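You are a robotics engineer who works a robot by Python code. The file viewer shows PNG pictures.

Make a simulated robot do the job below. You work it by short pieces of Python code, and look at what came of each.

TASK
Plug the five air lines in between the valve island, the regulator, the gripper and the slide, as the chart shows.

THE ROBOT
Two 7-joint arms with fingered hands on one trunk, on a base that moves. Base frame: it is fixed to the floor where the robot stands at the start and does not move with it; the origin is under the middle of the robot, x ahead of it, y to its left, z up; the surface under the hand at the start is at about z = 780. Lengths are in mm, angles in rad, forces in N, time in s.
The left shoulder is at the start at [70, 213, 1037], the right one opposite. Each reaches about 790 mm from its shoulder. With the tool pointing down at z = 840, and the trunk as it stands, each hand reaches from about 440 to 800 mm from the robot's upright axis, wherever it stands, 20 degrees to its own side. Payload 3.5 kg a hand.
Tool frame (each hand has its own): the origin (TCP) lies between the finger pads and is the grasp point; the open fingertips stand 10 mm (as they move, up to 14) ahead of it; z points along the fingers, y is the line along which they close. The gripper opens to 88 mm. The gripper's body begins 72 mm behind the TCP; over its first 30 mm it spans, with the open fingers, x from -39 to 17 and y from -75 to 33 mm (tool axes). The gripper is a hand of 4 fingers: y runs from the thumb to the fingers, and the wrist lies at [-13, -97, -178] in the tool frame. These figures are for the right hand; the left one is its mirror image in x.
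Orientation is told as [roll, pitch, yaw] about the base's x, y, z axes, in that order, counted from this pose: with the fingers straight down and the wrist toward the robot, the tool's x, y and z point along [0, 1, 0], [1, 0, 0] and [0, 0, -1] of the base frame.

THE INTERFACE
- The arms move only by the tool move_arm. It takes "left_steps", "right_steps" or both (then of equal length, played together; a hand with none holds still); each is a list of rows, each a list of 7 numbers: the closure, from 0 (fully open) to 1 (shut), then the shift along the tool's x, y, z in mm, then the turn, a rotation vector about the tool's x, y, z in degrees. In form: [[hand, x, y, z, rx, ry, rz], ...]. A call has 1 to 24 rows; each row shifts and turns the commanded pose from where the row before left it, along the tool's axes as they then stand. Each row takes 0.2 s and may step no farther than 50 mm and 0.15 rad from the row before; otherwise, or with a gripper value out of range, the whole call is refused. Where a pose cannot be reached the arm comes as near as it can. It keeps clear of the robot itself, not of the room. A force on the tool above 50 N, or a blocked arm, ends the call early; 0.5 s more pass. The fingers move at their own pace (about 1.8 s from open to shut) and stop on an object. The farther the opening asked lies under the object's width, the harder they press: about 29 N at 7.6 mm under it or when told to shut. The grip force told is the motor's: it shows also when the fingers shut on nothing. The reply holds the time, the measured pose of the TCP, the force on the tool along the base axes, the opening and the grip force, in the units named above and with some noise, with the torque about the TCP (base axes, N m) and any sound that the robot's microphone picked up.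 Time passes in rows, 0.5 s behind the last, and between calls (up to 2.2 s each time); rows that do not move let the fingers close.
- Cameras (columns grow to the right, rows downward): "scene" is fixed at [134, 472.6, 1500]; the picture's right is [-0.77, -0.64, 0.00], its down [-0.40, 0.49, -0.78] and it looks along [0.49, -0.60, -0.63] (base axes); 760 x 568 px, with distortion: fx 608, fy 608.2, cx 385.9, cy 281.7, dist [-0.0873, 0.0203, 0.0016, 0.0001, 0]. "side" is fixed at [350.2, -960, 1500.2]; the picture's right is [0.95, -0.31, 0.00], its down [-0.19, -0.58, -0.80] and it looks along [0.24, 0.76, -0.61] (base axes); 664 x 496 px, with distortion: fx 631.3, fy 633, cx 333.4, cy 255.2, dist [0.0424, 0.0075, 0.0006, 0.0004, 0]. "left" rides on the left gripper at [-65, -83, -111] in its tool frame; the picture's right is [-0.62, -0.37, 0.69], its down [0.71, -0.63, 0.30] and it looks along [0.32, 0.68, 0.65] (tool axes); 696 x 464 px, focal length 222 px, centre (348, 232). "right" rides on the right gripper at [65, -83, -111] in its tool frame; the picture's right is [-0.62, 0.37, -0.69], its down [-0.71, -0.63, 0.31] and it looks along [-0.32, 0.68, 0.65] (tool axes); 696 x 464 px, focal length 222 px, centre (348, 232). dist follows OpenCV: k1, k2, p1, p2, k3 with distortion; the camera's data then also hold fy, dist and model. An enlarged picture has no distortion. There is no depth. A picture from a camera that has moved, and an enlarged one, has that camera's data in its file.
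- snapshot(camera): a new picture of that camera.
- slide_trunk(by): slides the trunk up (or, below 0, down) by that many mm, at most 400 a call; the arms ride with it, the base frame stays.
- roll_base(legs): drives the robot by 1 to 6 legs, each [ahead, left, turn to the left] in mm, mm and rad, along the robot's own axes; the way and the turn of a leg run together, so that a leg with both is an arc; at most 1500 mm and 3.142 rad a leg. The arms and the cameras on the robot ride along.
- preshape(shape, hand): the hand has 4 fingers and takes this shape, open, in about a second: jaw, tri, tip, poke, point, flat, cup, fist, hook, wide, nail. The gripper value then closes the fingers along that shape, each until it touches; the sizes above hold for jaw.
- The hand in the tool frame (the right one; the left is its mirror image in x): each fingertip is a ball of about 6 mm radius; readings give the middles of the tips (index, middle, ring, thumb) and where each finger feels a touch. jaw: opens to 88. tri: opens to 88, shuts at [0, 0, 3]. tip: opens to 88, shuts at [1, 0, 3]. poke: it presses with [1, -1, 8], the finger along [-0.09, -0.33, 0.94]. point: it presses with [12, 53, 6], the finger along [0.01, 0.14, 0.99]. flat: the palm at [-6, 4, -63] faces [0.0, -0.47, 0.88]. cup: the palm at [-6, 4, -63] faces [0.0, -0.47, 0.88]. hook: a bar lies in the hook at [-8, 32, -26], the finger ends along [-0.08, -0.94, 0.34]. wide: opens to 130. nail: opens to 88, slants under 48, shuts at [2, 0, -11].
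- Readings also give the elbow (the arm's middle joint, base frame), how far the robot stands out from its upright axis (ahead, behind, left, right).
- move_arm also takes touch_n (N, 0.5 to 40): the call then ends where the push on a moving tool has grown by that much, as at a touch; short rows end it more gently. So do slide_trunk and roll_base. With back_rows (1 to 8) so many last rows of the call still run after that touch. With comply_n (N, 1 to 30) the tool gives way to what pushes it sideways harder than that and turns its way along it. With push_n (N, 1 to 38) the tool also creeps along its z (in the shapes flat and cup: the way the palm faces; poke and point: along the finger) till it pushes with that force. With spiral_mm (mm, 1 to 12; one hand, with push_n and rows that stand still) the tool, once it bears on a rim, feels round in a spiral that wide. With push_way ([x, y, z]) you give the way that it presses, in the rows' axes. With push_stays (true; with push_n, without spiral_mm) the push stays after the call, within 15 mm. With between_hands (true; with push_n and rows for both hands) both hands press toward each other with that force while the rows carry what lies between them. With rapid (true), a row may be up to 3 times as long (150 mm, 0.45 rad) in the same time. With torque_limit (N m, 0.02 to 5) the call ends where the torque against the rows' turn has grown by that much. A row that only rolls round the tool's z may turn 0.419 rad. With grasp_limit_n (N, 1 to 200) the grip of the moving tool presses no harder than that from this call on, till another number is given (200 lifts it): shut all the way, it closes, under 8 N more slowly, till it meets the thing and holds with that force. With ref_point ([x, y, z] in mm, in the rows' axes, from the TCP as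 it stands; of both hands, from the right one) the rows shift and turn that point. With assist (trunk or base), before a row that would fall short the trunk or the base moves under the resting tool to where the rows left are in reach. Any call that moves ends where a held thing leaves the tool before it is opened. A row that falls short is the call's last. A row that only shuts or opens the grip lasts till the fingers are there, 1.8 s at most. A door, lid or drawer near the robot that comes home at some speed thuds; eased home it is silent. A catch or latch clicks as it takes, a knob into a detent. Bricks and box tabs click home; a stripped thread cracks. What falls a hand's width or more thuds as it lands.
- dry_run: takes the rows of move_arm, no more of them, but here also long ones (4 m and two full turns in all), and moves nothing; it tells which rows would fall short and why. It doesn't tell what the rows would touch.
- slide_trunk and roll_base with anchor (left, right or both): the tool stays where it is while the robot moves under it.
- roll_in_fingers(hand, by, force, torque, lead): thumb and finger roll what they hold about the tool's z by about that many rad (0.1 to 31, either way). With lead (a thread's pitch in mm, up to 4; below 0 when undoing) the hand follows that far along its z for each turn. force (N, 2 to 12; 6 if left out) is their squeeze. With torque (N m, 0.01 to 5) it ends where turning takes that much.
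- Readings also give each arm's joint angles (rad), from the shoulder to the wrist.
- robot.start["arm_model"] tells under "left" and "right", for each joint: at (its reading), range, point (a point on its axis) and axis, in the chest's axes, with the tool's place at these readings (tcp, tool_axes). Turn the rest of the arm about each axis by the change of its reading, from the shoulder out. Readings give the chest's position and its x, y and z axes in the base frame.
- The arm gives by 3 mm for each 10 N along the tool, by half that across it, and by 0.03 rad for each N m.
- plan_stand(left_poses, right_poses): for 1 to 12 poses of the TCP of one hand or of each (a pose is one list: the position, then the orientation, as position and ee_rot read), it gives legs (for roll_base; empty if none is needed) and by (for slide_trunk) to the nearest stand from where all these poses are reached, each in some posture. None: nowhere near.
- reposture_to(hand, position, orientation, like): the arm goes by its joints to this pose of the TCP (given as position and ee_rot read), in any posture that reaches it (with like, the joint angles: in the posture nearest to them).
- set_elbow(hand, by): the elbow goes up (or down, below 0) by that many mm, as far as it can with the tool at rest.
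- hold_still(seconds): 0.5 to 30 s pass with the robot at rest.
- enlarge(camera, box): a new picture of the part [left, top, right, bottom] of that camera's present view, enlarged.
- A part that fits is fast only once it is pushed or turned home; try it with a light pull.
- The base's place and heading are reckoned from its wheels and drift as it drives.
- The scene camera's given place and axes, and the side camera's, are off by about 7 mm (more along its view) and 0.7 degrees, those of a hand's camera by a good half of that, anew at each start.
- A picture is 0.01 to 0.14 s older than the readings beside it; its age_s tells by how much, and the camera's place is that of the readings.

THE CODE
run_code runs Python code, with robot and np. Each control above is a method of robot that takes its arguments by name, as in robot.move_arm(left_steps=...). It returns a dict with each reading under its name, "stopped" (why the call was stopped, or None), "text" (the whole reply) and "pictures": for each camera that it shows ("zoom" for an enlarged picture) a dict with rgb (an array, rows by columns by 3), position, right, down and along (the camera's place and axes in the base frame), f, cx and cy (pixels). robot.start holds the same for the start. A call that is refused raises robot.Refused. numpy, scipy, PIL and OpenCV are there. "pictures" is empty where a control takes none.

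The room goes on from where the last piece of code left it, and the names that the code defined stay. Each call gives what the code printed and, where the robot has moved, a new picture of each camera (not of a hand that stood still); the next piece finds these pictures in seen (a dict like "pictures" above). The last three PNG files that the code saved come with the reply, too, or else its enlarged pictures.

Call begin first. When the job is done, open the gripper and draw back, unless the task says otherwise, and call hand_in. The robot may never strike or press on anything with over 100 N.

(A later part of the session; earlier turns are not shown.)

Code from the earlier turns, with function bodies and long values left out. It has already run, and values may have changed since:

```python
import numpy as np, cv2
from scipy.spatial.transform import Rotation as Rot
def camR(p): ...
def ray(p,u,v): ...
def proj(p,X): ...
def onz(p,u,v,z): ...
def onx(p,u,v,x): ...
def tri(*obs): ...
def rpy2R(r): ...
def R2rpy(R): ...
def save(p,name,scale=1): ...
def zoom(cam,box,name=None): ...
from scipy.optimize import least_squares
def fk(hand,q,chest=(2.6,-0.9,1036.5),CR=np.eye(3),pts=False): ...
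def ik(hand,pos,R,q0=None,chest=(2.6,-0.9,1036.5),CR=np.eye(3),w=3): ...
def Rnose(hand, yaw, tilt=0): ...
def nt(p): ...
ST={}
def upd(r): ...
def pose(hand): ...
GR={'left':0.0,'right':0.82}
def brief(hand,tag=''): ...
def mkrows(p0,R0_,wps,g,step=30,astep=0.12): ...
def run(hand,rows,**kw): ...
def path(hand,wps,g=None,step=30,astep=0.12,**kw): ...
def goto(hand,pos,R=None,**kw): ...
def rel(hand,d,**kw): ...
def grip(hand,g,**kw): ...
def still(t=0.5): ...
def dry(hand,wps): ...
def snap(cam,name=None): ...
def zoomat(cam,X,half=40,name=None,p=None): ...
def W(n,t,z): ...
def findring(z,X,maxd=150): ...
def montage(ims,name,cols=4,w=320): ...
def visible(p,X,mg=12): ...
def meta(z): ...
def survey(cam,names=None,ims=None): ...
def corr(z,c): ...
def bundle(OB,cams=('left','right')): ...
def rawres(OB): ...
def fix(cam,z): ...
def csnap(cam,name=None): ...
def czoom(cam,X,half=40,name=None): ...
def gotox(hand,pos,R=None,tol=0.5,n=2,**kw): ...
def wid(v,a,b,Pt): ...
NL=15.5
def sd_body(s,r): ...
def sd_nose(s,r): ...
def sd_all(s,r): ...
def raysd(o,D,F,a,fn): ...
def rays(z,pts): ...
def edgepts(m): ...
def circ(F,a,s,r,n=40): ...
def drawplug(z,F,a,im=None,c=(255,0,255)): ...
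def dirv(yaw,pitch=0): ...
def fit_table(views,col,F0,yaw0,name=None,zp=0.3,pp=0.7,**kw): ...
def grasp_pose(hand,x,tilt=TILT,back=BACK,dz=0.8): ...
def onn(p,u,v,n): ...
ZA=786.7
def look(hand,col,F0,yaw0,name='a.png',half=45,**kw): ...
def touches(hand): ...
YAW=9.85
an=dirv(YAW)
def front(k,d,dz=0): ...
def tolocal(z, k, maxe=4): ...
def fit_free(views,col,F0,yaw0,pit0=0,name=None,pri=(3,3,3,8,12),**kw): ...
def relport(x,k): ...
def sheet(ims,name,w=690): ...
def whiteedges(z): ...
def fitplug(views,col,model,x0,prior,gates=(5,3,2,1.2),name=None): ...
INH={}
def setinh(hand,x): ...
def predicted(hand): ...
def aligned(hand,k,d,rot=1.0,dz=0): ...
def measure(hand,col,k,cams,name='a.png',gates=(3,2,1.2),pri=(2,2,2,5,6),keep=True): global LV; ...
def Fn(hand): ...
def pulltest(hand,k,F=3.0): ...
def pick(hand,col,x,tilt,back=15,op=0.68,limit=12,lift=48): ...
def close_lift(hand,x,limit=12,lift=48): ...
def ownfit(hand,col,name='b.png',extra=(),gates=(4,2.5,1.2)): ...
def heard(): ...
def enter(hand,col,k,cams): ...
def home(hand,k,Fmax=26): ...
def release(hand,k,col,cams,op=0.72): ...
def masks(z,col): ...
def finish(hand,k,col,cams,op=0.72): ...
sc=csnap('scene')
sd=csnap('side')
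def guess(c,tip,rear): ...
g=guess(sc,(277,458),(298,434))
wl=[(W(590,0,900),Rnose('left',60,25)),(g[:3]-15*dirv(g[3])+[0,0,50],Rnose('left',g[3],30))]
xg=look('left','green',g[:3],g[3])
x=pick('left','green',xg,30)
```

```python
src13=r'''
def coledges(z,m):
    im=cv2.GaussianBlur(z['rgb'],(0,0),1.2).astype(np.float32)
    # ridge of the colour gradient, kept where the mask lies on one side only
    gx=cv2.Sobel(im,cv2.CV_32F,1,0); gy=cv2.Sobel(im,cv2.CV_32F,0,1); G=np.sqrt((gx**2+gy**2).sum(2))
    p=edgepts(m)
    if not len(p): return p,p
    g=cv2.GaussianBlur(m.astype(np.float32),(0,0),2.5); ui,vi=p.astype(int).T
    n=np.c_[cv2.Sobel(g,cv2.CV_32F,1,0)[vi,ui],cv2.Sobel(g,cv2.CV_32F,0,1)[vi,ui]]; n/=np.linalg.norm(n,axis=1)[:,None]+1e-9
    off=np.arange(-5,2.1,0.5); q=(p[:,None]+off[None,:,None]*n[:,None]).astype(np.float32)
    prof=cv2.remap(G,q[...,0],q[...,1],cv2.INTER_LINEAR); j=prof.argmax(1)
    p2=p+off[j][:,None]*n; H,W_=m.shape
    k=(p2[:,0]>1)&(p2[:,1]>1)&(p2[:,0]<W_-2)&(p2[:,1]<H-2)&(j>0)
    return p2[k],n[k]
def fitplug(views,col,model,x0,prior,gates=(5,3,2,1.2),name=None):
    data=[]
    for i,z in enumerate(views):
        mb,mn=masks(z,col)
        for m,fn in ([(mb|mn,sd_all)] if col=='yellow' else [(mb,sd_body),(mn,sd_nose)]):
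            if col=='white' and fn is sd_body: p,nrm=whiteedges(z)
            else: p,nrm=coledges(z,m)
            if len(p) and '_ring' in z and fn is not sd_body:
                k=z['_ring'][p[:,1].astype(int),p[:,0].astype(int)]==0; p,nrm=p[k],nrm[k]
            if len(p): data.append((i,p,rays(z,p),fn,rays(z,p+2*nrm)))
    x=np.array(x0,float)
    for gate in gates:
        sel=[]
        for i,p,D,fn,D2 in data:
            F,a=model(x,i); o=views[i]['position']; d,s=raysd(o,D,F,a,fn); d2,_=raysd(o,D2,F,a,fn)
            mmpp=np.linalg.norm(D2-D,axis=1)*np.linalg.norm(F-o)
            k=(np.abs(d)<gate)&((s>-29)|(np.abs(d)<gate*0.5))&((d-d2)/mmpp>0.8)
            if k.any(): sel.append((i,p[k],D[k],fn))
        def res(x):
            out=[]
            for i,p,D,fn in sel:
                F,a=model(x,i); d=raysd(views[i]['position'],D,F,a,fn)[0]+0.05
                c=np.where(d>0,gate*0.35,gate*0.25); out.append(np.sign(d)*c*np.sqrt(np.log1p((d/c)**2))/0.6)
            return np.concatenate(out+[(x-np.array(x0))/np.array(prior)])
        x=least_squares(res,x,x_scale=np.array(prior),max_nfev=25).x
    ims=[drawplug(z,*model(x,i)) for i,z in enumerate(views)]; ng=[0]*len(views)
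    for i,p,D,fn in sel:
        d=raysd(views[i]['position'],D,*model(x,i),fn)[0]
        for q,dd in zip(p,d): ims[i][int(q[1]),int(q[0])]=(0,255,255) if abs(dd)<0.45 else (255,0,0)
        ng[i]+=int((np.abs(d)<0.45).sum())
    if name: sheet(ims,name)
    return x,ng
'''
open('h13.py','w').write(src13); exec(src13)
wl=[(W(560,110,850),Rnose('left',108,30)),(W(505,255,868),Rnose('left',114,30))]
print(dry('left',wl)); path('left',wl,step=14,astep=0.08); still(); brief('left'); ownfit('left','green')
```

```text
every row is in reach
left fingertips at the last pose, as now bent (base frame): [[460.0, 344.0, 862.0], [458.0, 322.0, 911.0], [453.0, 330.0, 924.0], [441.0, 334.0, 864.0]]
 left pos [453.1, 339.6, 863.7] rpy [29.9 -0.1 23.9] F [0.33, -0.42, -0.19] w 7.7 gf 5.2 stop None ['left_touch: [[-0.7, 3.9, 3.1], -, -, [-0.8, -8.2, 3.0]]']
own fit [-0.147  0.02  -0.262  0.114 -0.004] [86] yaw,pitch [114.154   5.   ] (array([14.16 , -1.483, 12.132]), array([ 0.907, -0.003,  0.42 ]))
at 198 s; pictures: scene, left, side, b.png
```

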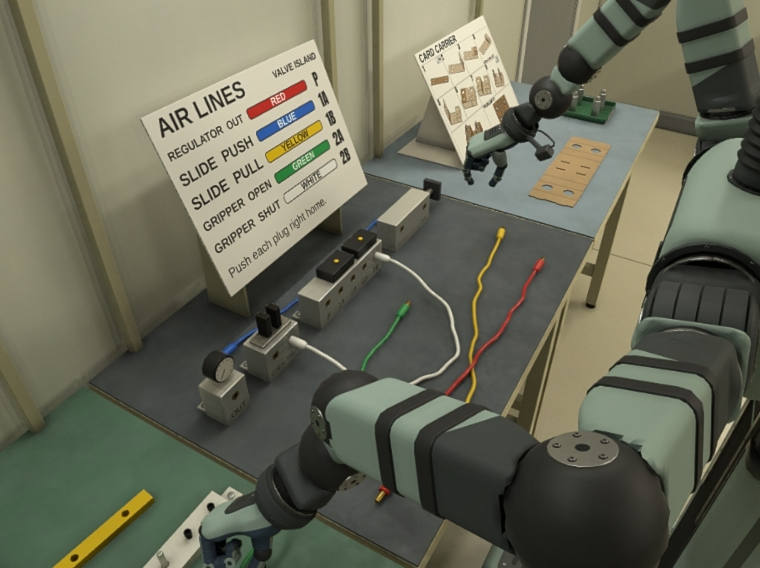

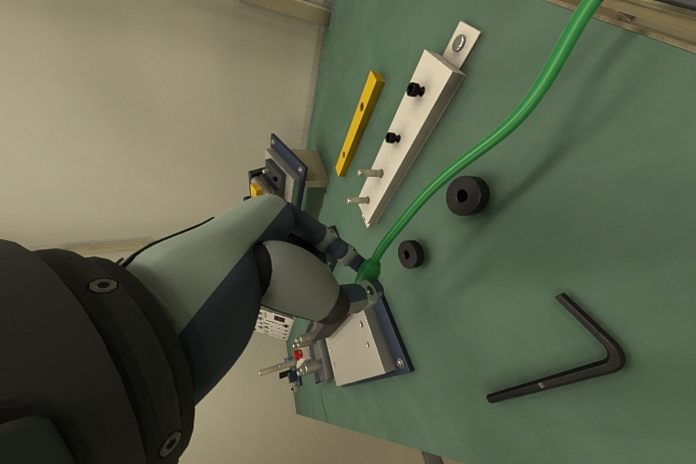

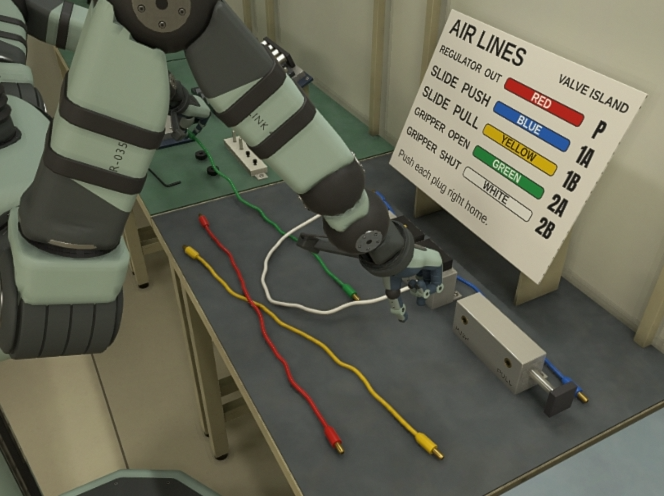

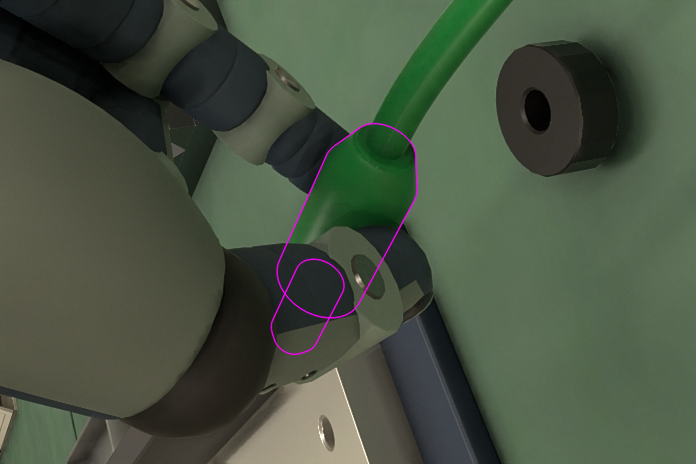

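```python
sc=csnap('scene'); sd=csnap('side')
g=guess(sd,(358,298),(342,284)); guess(sc,(410,300),(399,317))
wr=[(W(580,-380,900),Rnose('right',-70,25)),(g[:3]-15*dirv(g[3])+[0,0,55],Rnose('right',g[3],33))]
print(dry('right',wr)); path('right',wr,g=0.68); xg=look('right','green',g[:3],g[3])
```

```text
guess [ 597.576 -300.059  786.7  ] -72.1709770470814 45.55503746632255
guess [ 597.68 -308.54  786.7 ] -74.54791716485732 50.95979581903061
every row is in reach
right fingertips at the last pose, as now bent (base frame): [[655.0, -174.0, 839.0], [629.0, -164.0, 879.0], [629.0, -173.0, 892.0], [618.0, -185.0, 840.0]]
green F [ 640.18  -194.83   786.498] nt [ 596.622 -303.036  786.498] yaw -76.7 pitch -0.4 good [225]
at 203 s; pictures: scene, right, side, a.png
```

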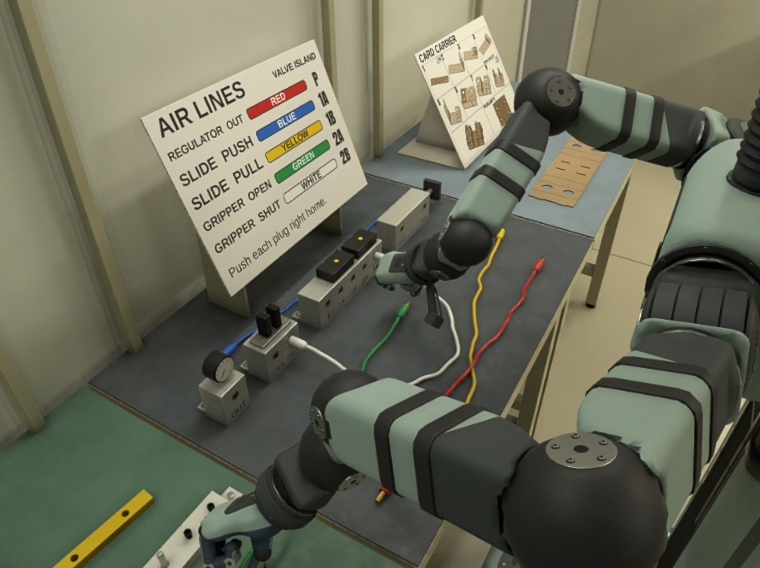

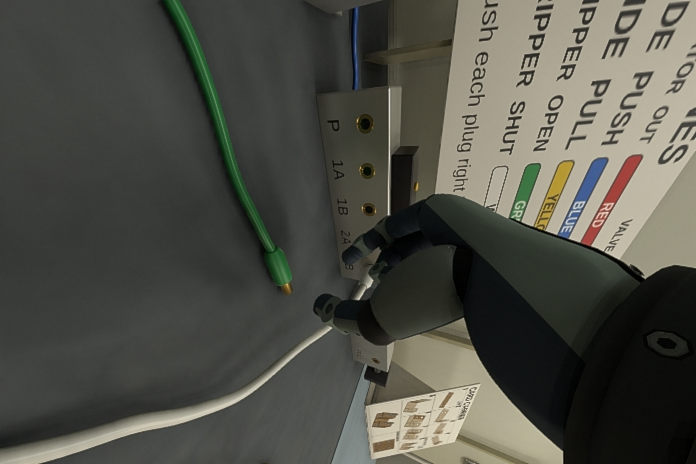

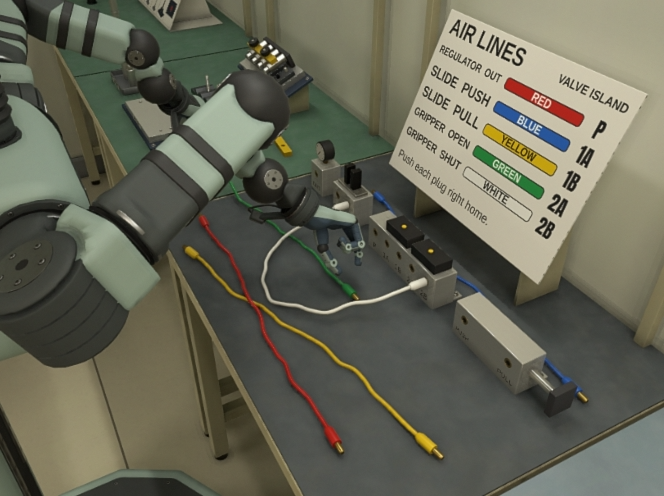

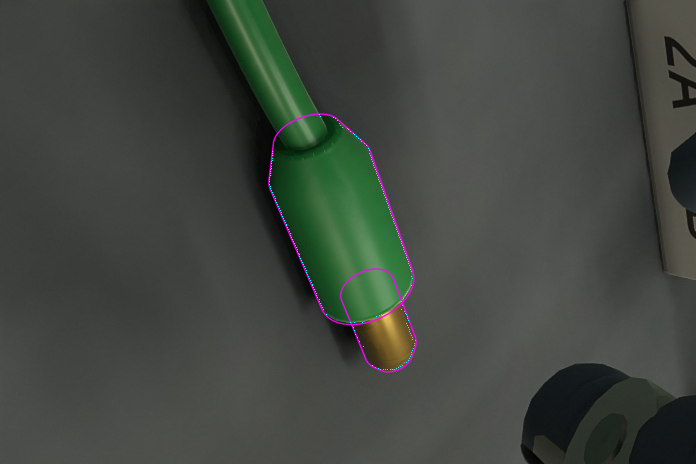

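```python
src14=r'''
def both(wl,wr,ns,**kw):
    out={}
    for hand,wps in (('left',wl),('right',wr)):
        p,R=pose(hand); rows=[]
        for (p1,R1),n in zip(wps,ns):
            R1=R if R1 is None else R1; rv=Rot.from_matrix(R.T@R1).as_rotvec(); dp=(np.array(p1)-p)/n
            for i in range(n):
                rows.append([GR[hand]]+list(map(float,R.T@dp))+list(map(float,np.degrees(rv/n)))); R=R@Rot.from_rotvec(rv/n).as_matrix(); p=p+dp
        out[hand]=rows
    for i in range(0,len(out['left']),24):
        r=upd(robot.move_arm(left_steps=out['left'][i:i+24],right_steps=out['right'][i:i+24],**kw))
        if r['stopped']: print('STOPPED',r['stopped']); break
    return r
'''
exec(src14)
x=pick('right','green',xg,33)
if x is not None:
    close_lift('right',x,lift=0)
    both([(W(510,225,875),None)],[(pose('right')[0]+[0,0,45],None)],[8]); still(); brief('right'); brief('left'); ownfit('right','green')
```

```text
green F [ 639.129 -195.109  786.495] nt [ 595.539 -303.129  786.495] yaw -77.4 pitch 0.2 good [141]
STOPPED stopped in row 8 (right hand): the force on the tool changed by as much as was asked; the commanded pose now lies on the row's line, as far along as the tool got
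down right pos [635.4, -178.9, 790.3] rpy [-32.9   0.   12.7] F [0.1, 0.1, 1.9] w 26.6 gf 0.0 stop stopped in row 8 (right hand): the force on the tool changed by as much as was asked; the commanded pose now lies on the row's line, as far along as the tool got ['left_touch: [[0.4, 5.1, 3.0], -, -, [0.0, -7.8, 2.9]]', 'right_touch: [-, -, -, [2.4, -24.7, 10.0]]']
aim [ 635.487 -178.879  788.971]
shut right pos [636.0, -178.9, 789.2] rpy [-33.   -0.2  12.8] F [0.6, 0.05, 3.2] w 8.3 gf 12.1 stop None ['left_touch: [[0.3, 5.2, 3.2], -, -, [0.1, -8.2, 3.0]]', 'right_touch: [[1.4, 9.2, 5.3], -, -, [-0.5, -4.1, 2.0]]']
in hand (array([-12.365,  -1.   ,  11.253]), array([-0.84 , -0.003,  0.542]))
 right pos [636.1, -179.1, 834.6] rpy [-33.   -0.1  12.4] F [0.14, -0.23, -0.51] w 6.5 gf 5.2 stop None ['left_touch: [[0.2, 5.1, 3.1], -, -, [-0.9, -7.9, 3.3]]', 'right_touch: [[-0.2, 8.0, 2.8], -, -, [0.1, -4.5, 3.0]]']
 left pos [462.6, 308.9, 874.0] rpy [30.  -0.1 23.9] F [-0.28, 0.28, 0.0] w 7.9 gf 5.9 stop None ['left_touch: [[0.2, 5.1, 3.1], -, -, [-0.9, -7.9, 3.3]]', 'right_touch: [[-0.2, 8.0, 2.8], -, -, [0.1, -4.5, 3.0]]']
own fit [ 1.009  0.553  0.275 -0.069 -0.005] [54] yaw,pitch [-78.098   4.095] (array([-11.881,  -0.52 ,  10.651]), array([-0.875, -0.008,  0.483]))
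at 213 s; pictures: scene, right, left, side, a.png, b.png
```

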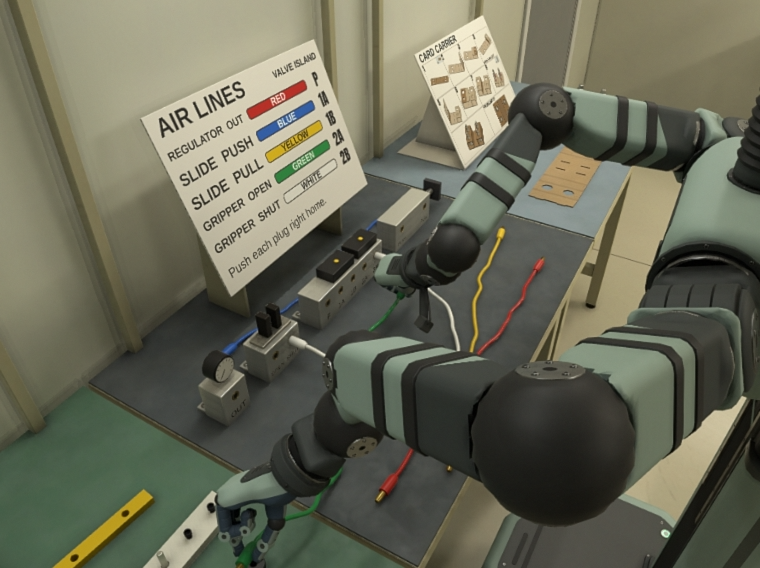

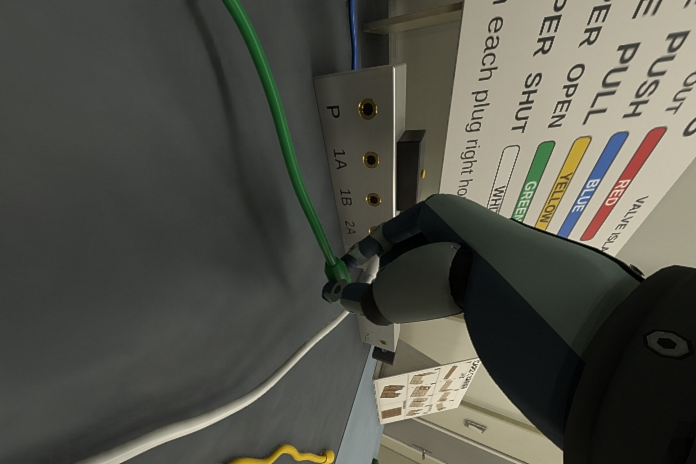

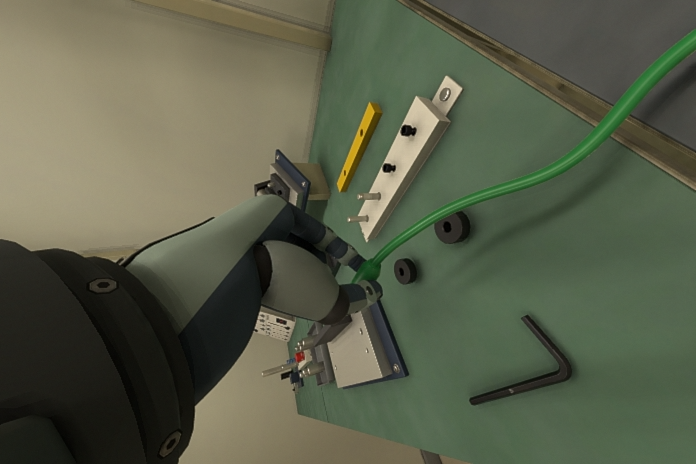

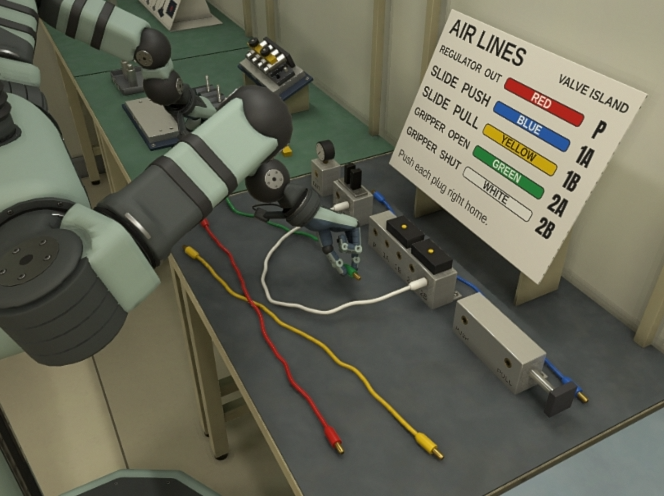

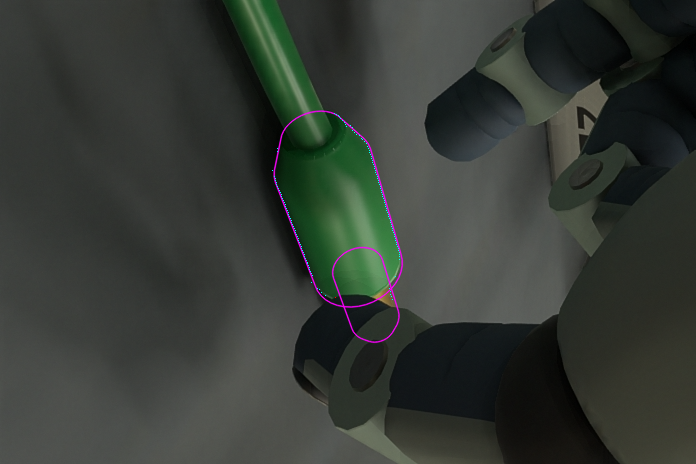

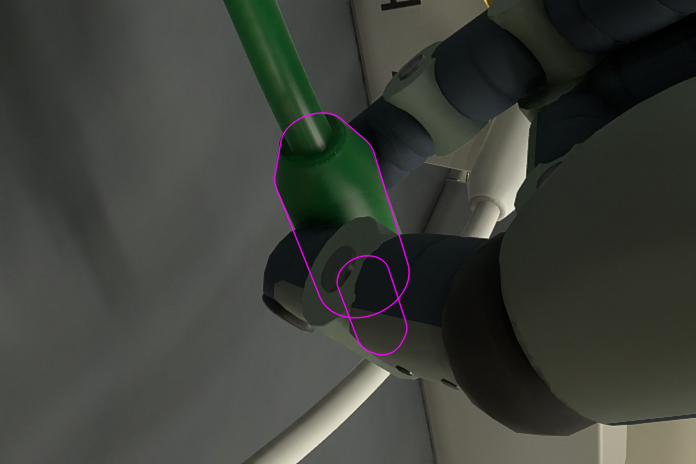

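```python
wl=[(W(520,165,885),Rnose('left',105,28)),(W(555,90,880),Rnose('left',75,27)),(W(600,0,865),Rnose('left',35,26)),(front('OPEN',60,8),Rnose('left',YAW,26))]
wr=[(W(610,-305,842),Rnose('right',-45,31)),(W(622,-318,842),Rnose('right',-12,30)),(front('2A',62,10),Rnose('right',YAW,29)),(front('2A',58,6),Rnose('right',YAW,29))]
print(dry('left',wl),dry('right',wr))
both(wl,wr,[8,8,9,7]); still(); brief('left'); brief('right')
ownfit('left','green',name='b.png'); ownfit('right','green',name='c.png')
x=measure('right','green','2A',['side','right','left'])
```

```text
every row is in reach
left fingertips at the last pose, as now bent (base frame): [[642.0, 42.0, 829.0], [625.0, 50.0, 880.0], [634.0, 54.0, 891.0], [638.0, 62.0, 832.0]] every row is in reach
right fingertips at the last pose, as now bent (base frame): [[685.0, -201.0, 827.0], [669.0, -216.0, 876.0], [679.0, -217.0, 888.0], [690.0, -221.0, 828.0]]
 left pos [639.9, 50.7, 833.4] rpy [ 25.8  -0.3 -79.9] F [0.19, -0.05, -0.14] w 7.9 gf 5.9 stop None ['left_touch: [[0.0, 5.0, 2.7], -, -, [-0.5, -8.3, 2.6]]', 'right_touch: [[-0.9, 7.2, 4.8], -, -, [-0.3, -4.2, 3.0]]']
 right pos [685.1, -211.8, 830.0] rpy [-29.   -0.2  99.9] F [0.06, -0.05, -0.16] w 5.4 gf 4.8 stop None ['left_touch: [[0.0, 5.0, 2.7], -, -, [-0.5, -8.3, 2.6]]', 'right_touch: [[-0.9, 7.2, 4.8], -, -, [-0.3, -4.2, 3.0]]']
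own fit [ 0.541 -0.686  0.352  0.026  0.028] [42] yaw,pitch [8.732 2.435] (array([14.875, -1.701, 12.085]), array([0.918, 0.025, 0.396]))
own fit [ 0.253  0.719  0.227 -0.092 -0.024] [91] yaw,pitch [7.986 5.414] (array([-12.197,  -0.143,   9.71 ]), array([-0.916, -0.032,  0.401]))
side ring shift [-0.048 -0.287]; right ring shift [ 0.799 -1.095]; left ring shift [ 1.076 -0.415]; 
 2A tip rel [-26.79    2.049   4.962] yaw -1.5 pitch 6.6 [69, 78, 90] | predicted [-28.603  -0.579   4.783]
at 221 s; pictures: scene, right, left, side, b.png, c.png, a.png
```

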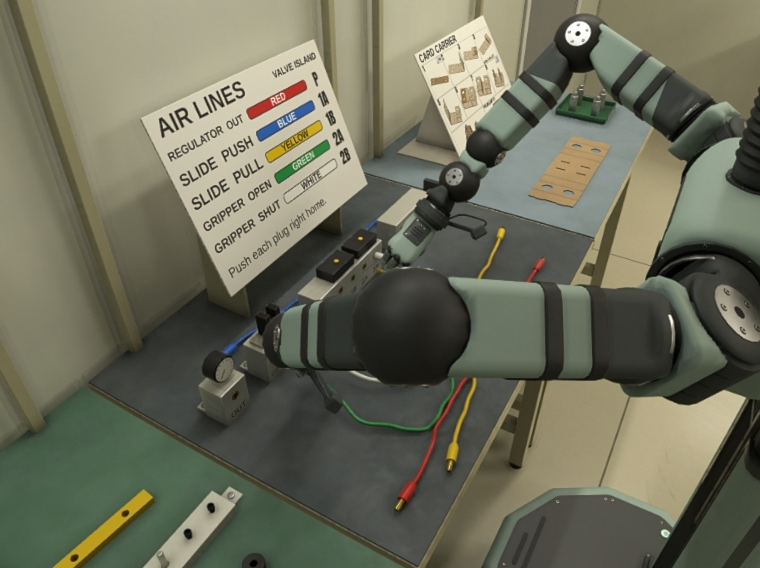

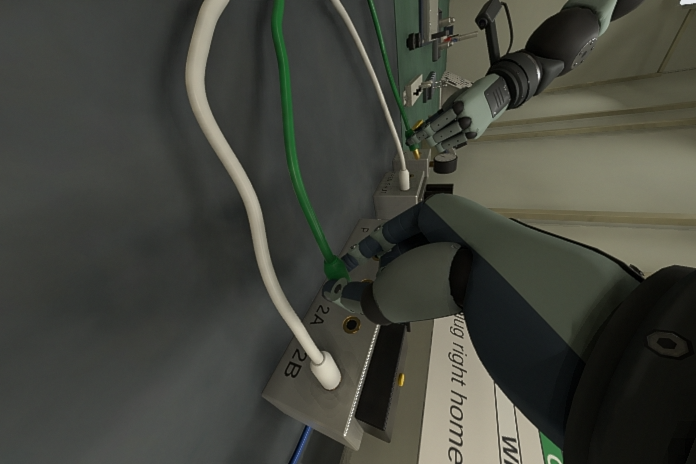

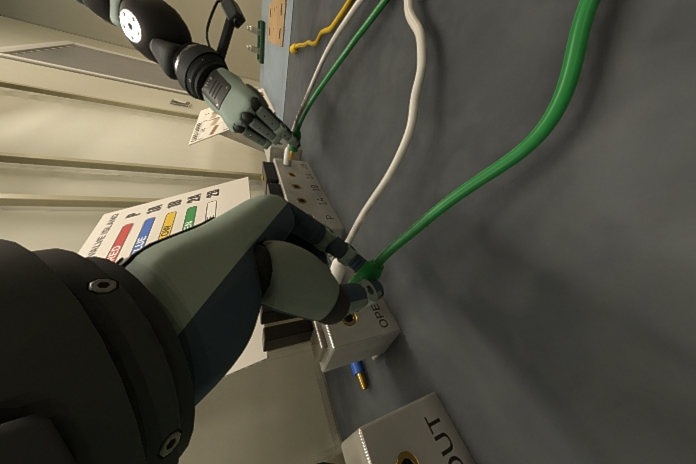

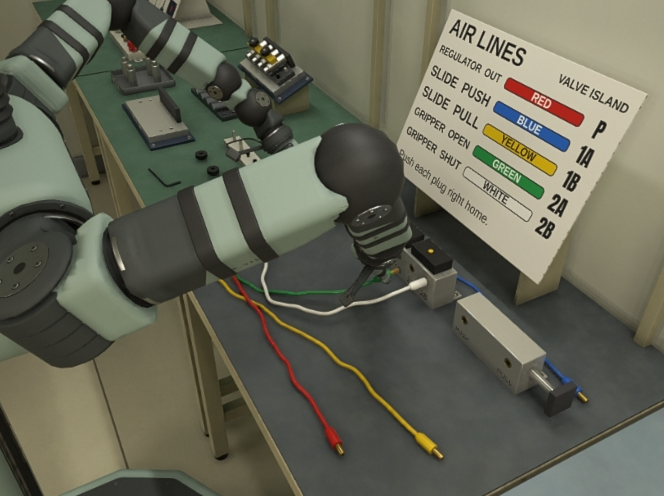

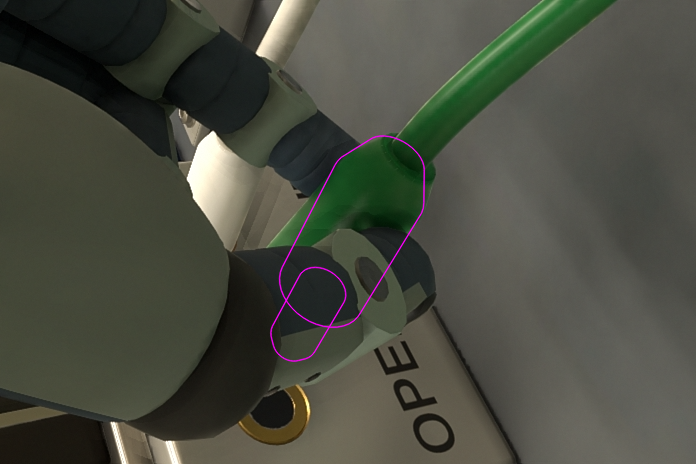

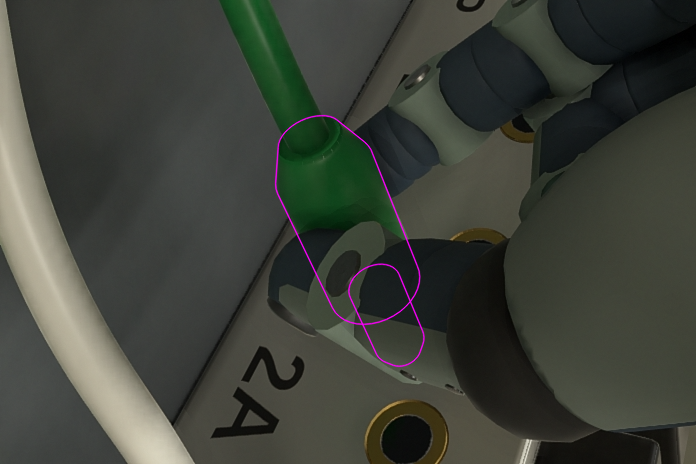

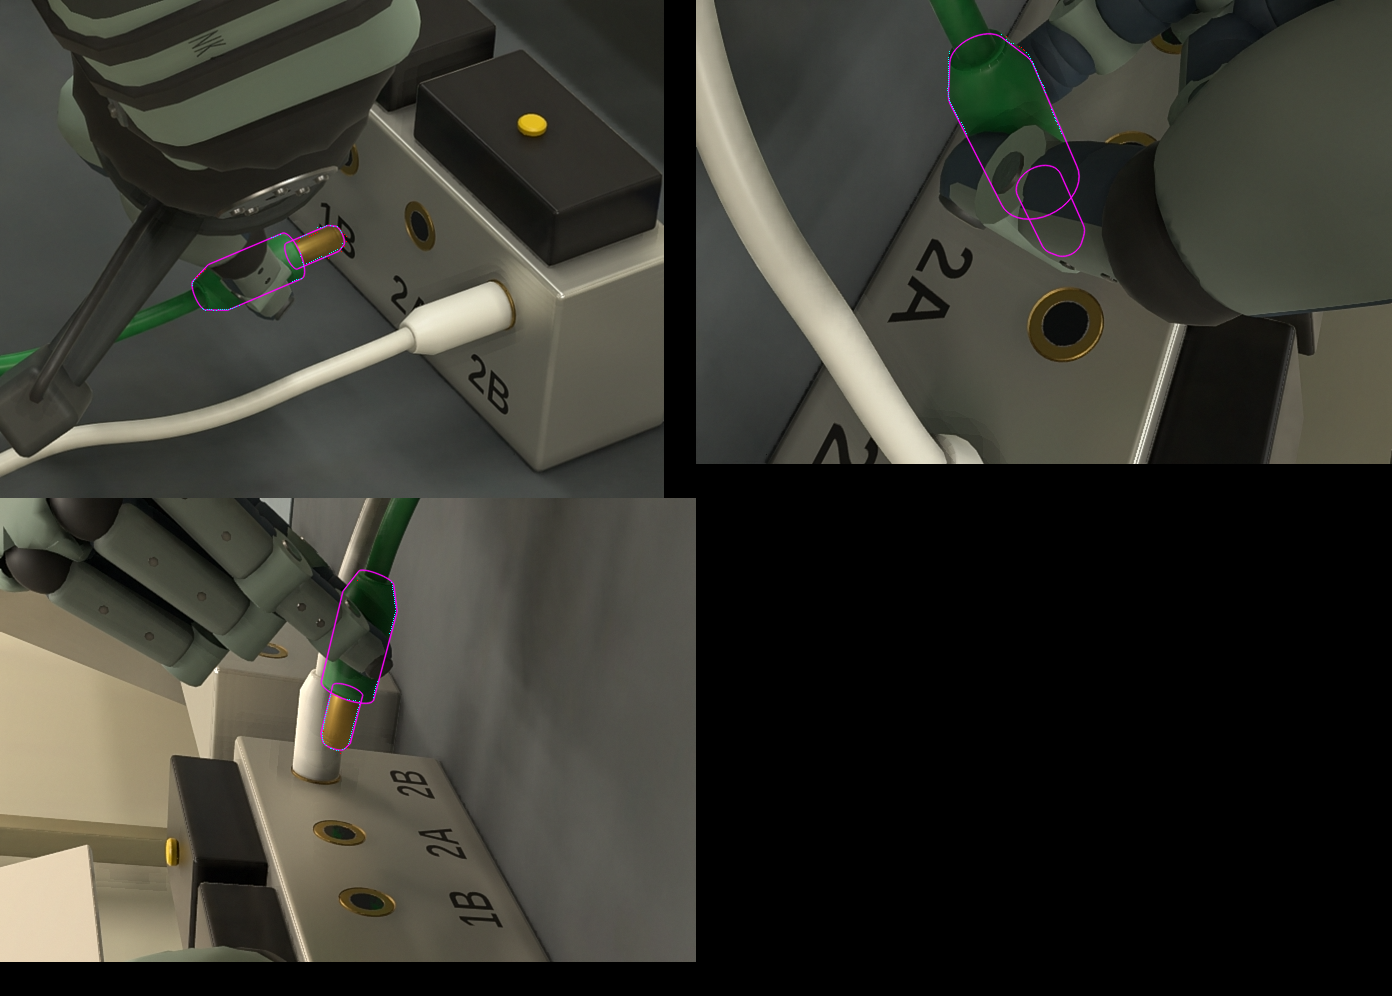

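```python
e=enter('right','green','2A',['side','right','left'])
```

```text
near right pos [708.0, -210.0, 829.5] rpy [-22.3  -0.1 101.3] F [-0.15, -0.09, -0.14] w 6.6 gf 5.3 stop None ['left_touch: [[-0.6, 4.6, 3.3], -, -, [-1.3, -7.9, 3.0]]', 'right_touch: [[1.7, 8.4, 4.0], -, -, [-0.2, -5.4, 2.9]]']
side ring shift None; right ring shift [-0.398  0.076]; left ring shift [ 1.042 -0.318]; 
 2A tip rel [-4.43   0.226  0.276] yaw 1.6 pitch 0.8 [70, 91, 81] | predicted [-4.316  0.713  0.625]
in right pos [718.8, -207.6, 828.3] rpy [-22.2  -0.1 101.4] F [-3.7, -0.4, -0.3] w 6.0 gf 10.2 stop None ['left_touch: [[-0.3, 4.5, 3.4], -, -, [-1.8, -7.6, 2.5]]', 'right_touch: [[0.1, 7.1, 3.8], -, -, [0.1, -5.1, 2.8]]']
[ 6.611  0.812 -0.955] [-3.714  0.239 -0.3  ]
side ring shift None; right ring shift None; left ring shift [ 1.088 -0.288]; 
 2A tip rel [ 4.673 -0.444 -0.137] yaw 0.6 pitch 0.6 [51, 94, 62] | predicted [ 6.611  0.812 -0.955]
at 225 s; pictures: scene, right, side, b.png, a.png
```

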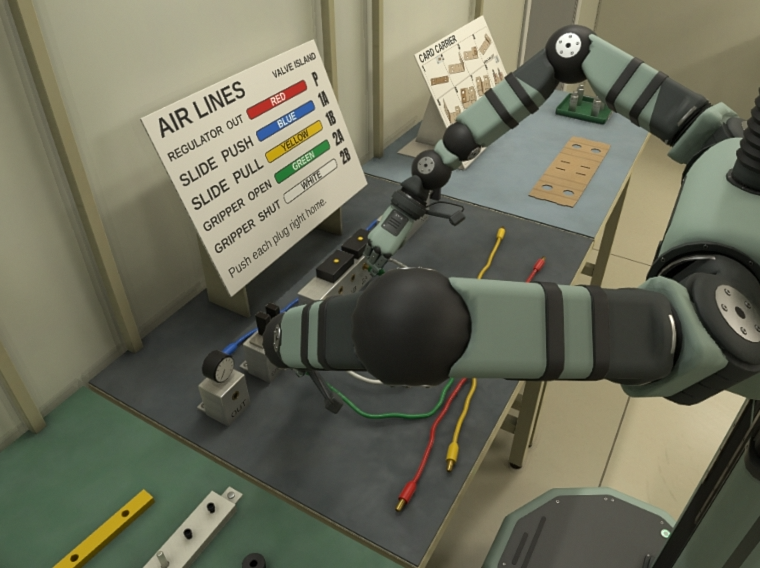

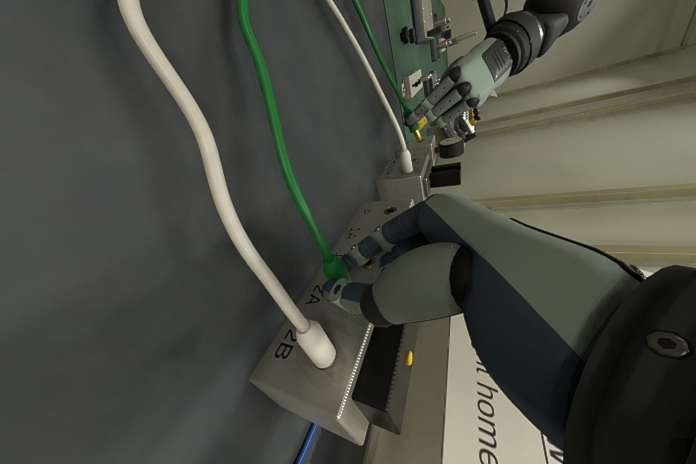

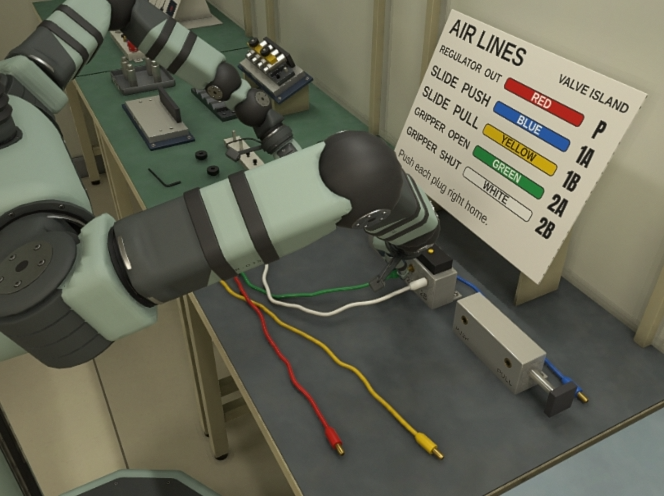

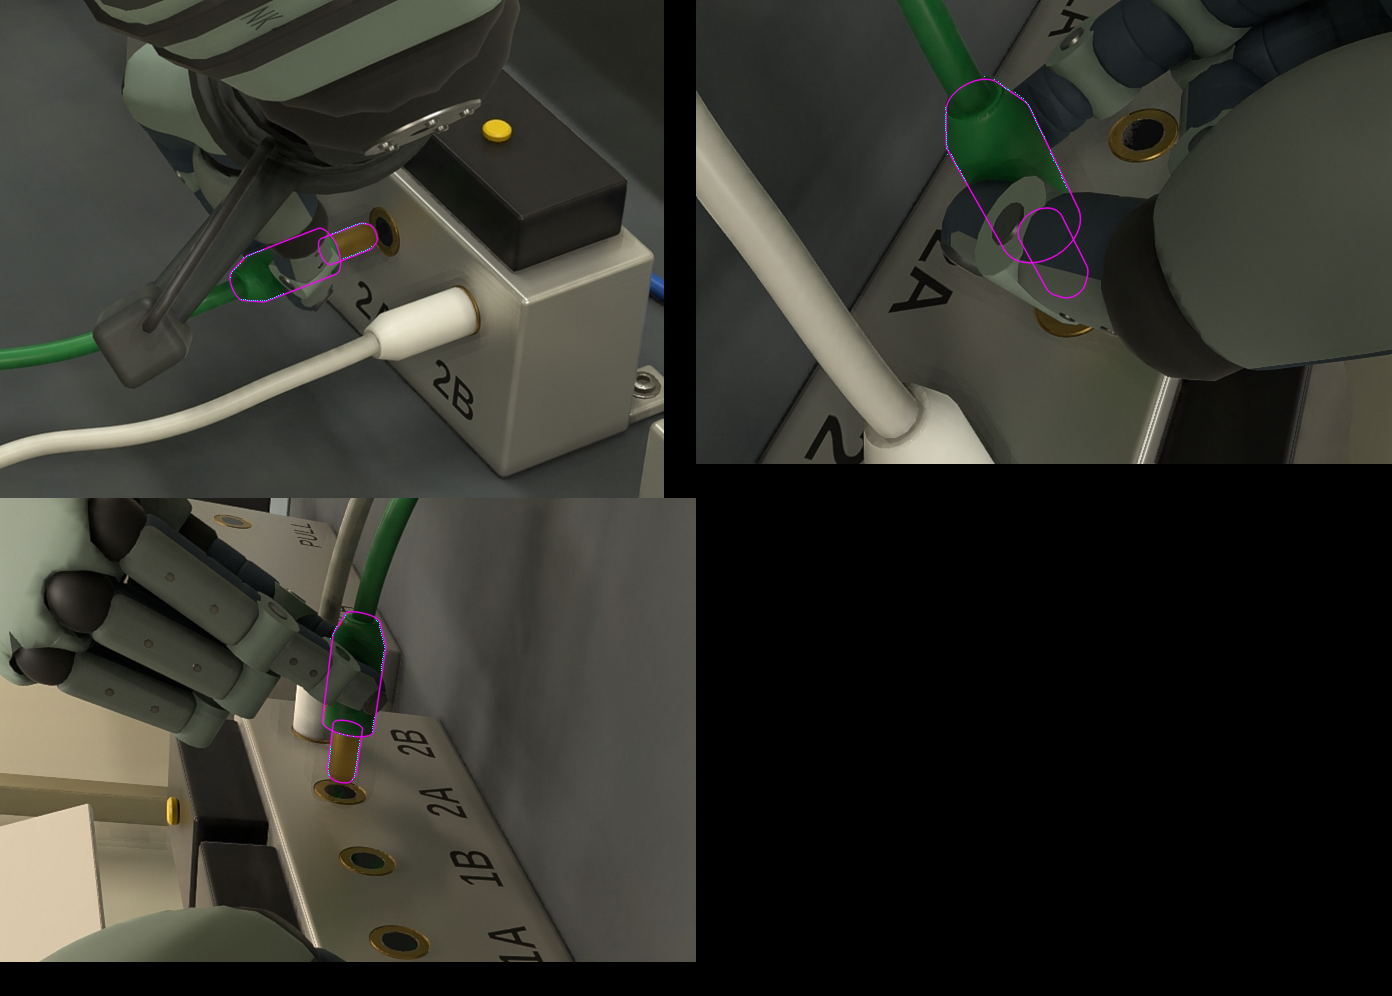

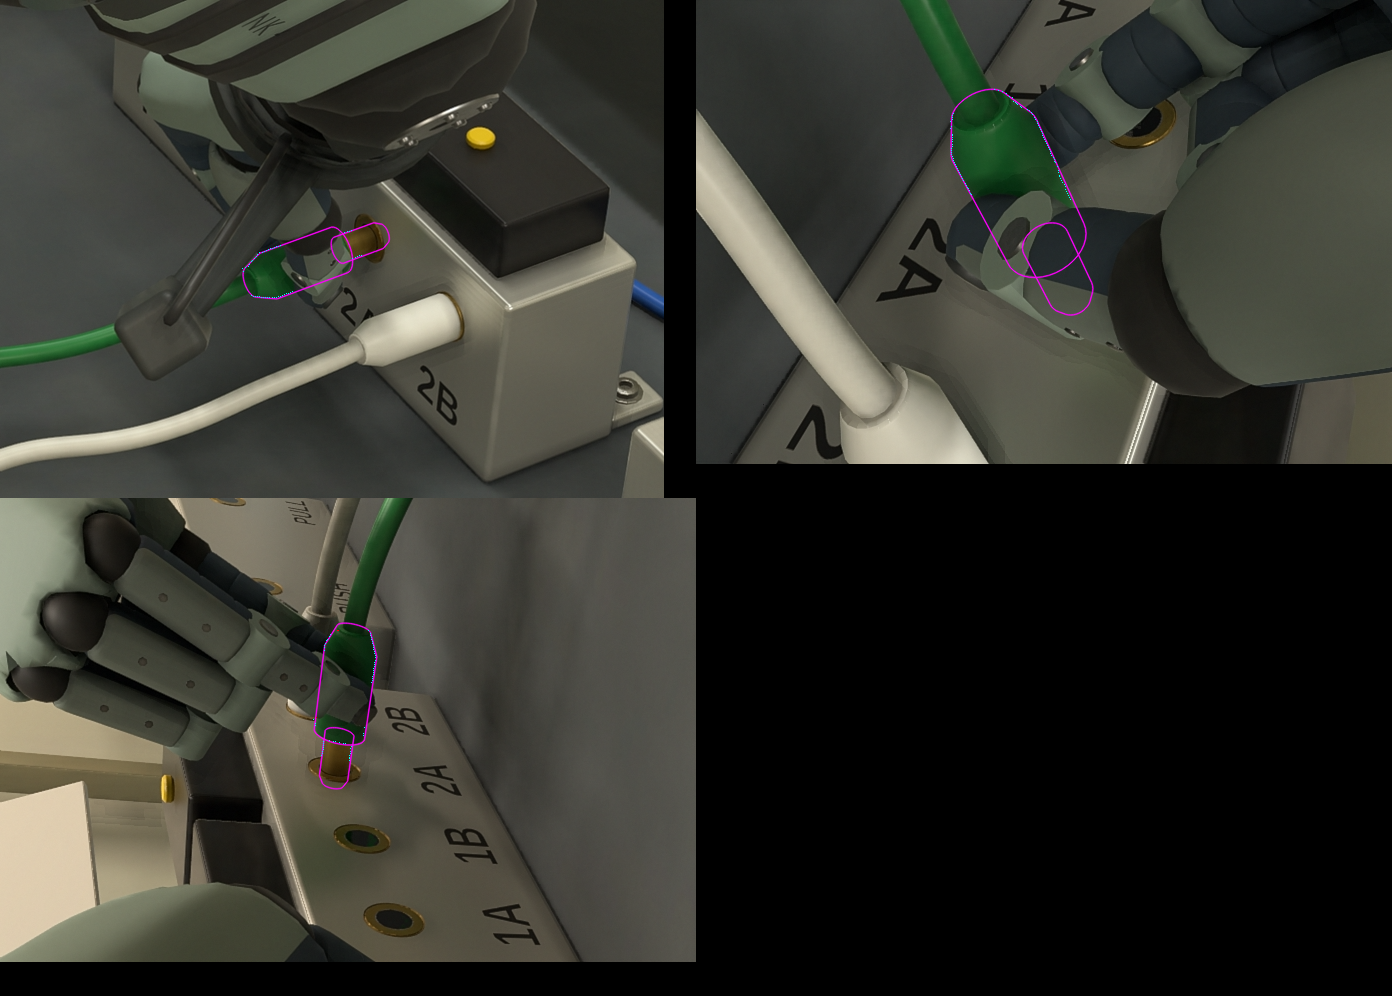

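```python
def touches(hand): return [l.split(': ',1)[1] for l in ST['text'].split('\n') if hand+'_touch' in l]
ok=home('right','2A'); print(ok)
if ok: finish('right','2A','green',['left','side'],op=0.74)
```

```text
grip 29.1 [-2.383  0.19  -0.75 ] []
   [ 4.557 -1.116  1.592] [-4.724 -0.905 -0.2  ] 29.0 ['[[0.9, 8.3, 3.0], -, -, [1.5, -3.7, 1.2]]'] [] 
   [ 8.519 -1.089  0.093] [-3.35   0.582 -0.1  ] 29.0 ['[[1.7, 8.2, 3.4], -, -, [0.4, -3.9, 1.8]]'] [] 
   [10.387 -1.414 -1.938] [-6.456  0.816 -0.2  ] 28.9 ['[[0.9, 8.1, 3.1], -, -, [0.1, -3.9, 1.9]]'] [] 
   [10.896 -1.393 -1.937] [-6.627 -0.169  0.9  ] 29.3 ['[[1.6, 8.6, 2.9], -, -, [-0.7, -4.2, 2.9]]'] [] 
   [11.631 -0.557 -0.498] [-8.661  0.387  0.   ] 29.3 ['[[0.7, 8.9, 2.9], -, -, [0.9, -3.7, 1.9]]'] [] 
   [11.823 -0.592 -0.728] [-9.604 -0.362  1.7  ] 28.7 ['[[1.5, 9.3, 3.5], -, -, [0.5, -4.2, 3.1]]'] [] 
   [12.967  0.317  0.012] [-13.125  -0.766   0.6  ] 29.4 ['[[0.8, 8.7, 3.5], -, -, [1.2, -3.9, 2.2]]'] [] 
   [16.38  -2.368  1.072] [-9.878  0.396  0.   ] 28.6 ['[[1.4, 9.0, 3.0], -, -, [1.2, -3.9, 2.7]]'] ['heard: snap'] 
True
stop [16.879 -2.42   0.881] [-12.289  -1.216   1.3  ] []
  pull [-7.867 -0.532  0.43 ] [16.652 -2.163  1.072] []
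  pull [-4.065  1.254 -1.18 ] [15.983 -2.544  1.033] []
  pull [-0.87  2.12 -0.69] [14.464 -2.099 -0.116] []
  pull [ 2.229  2.313 -1.96 ] [14.775 -3.35   0.215] []
  pull [ 2.473  3.021 -2.77 ] [14.642 -3.423  0.292] []
  pull [ 4.829  3.495 -3.72 ] [14.151 -2.275  1.453] []
  rest [ 1.685  2.103 -1.05 ]
open right pos [728.0, -208.1, 829.9] rpy [-22.3   0.  101.4] F [0.5, 0.9, -0.24] w 26.1 gf 0.0 stop None ['left_touch: [[0.5, 4.9, 3.0], -, -, [-1.0, -7.7, 3.4]]']
clear right pos [701.0, -210.8, 898.4] rpy [-22.3   0.  101.3] F [-0.3, -0.11, -0.26] w 25.5 gf 0.1 stop None ['left_touch: [[0.2, 5.0, 3.6], -, -, [-1.3, -8.3, 3.4]]']
at 247 s; pictures: scene, right, side, a.png
```

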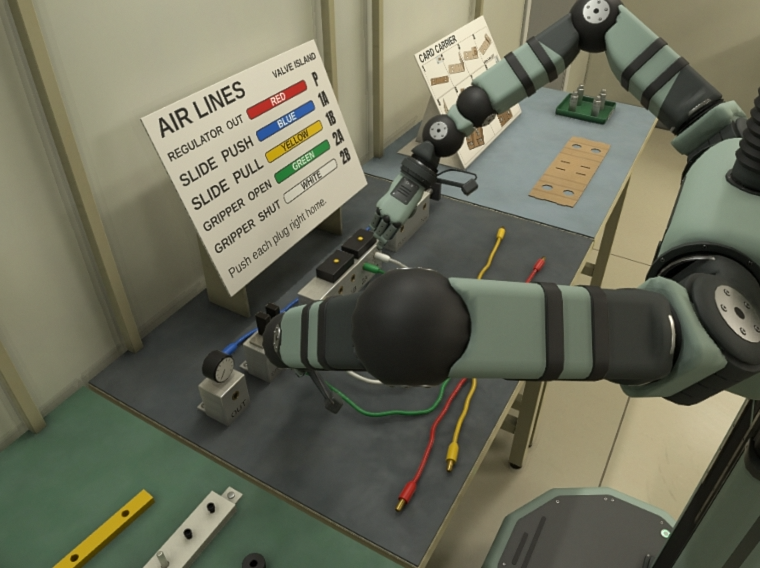

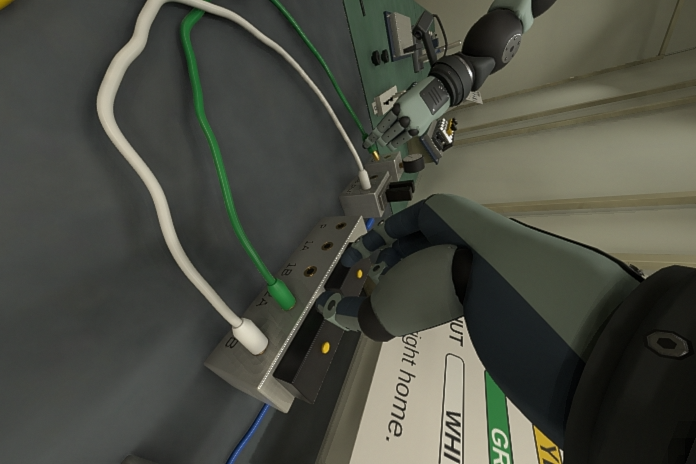

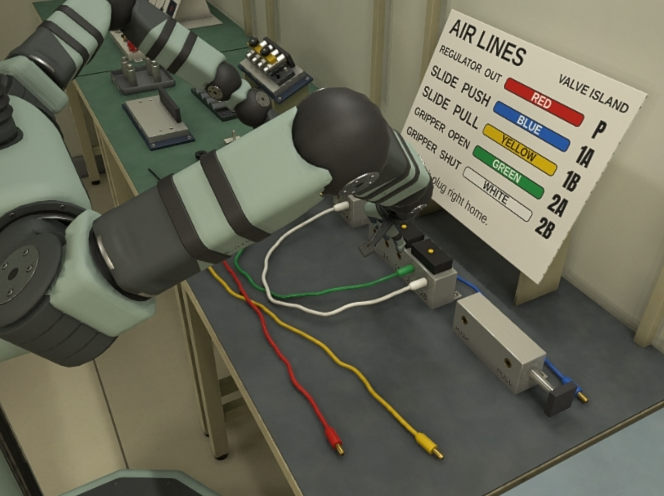

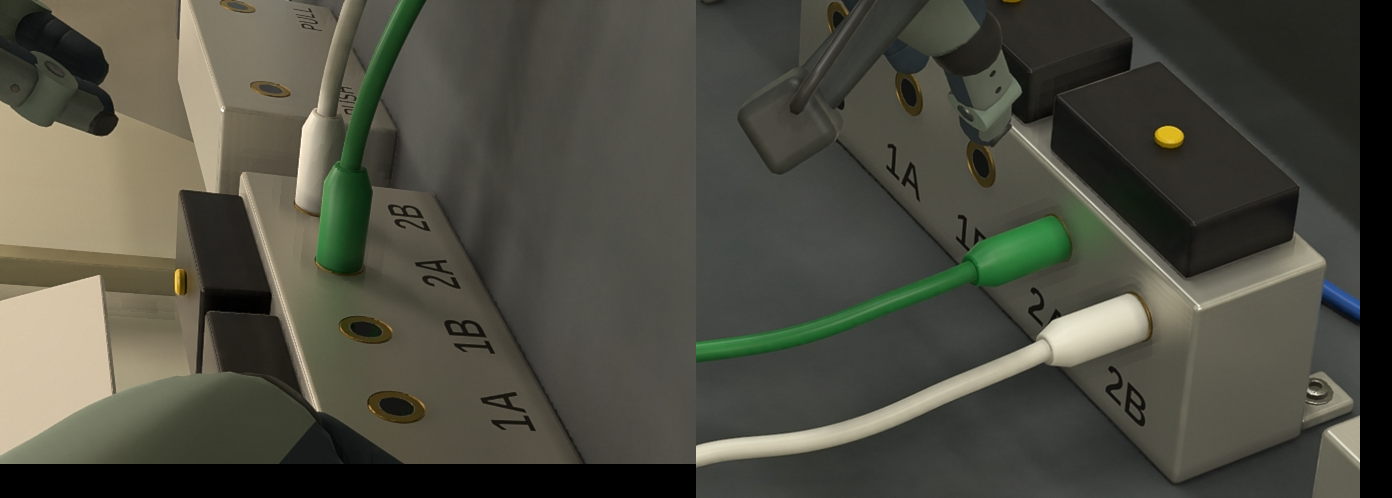

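```python
goto('right',W(620,-290,890),Rnose('right',-5,28)); still()
def setpitch(hand,dp):
    f0,a0=INH[hand]; s0=(np.array([0,0,3])-f0)@a0; G0=f0+s0*a0; a=Rot.from_rotvec([0,np.radians(dp)*(1 if hand=='left' else -1),0]).apply(a0); INH[hand]=(G0-s0*a,a)
setpitch('left',10); ownfit('left','green',name='b.png')
x=measure('left','green','OPEN',['scene','left','right'],gates=(4,2.5,1.2))
```

```text
own fit [-0.402  0.06  -0.074 -0.149 -0.003] [45] yaw,pitch [8.864 3.968] (array([14.663, -1.695, 11.542]), array([0.928, 0.021, 0.373]))
scene ring shift None; left ring shift None; right ring shift [-0.273 -0.326]; 
 OPEN tip rel [-27.201   2.559  13.26 ] yaw -1.4 pitch 15.7 [8, 59, 87] | predicted [-26.059   3.      6.018]
at 249 s; pictures: scene, right, side, b.png, a.png
```

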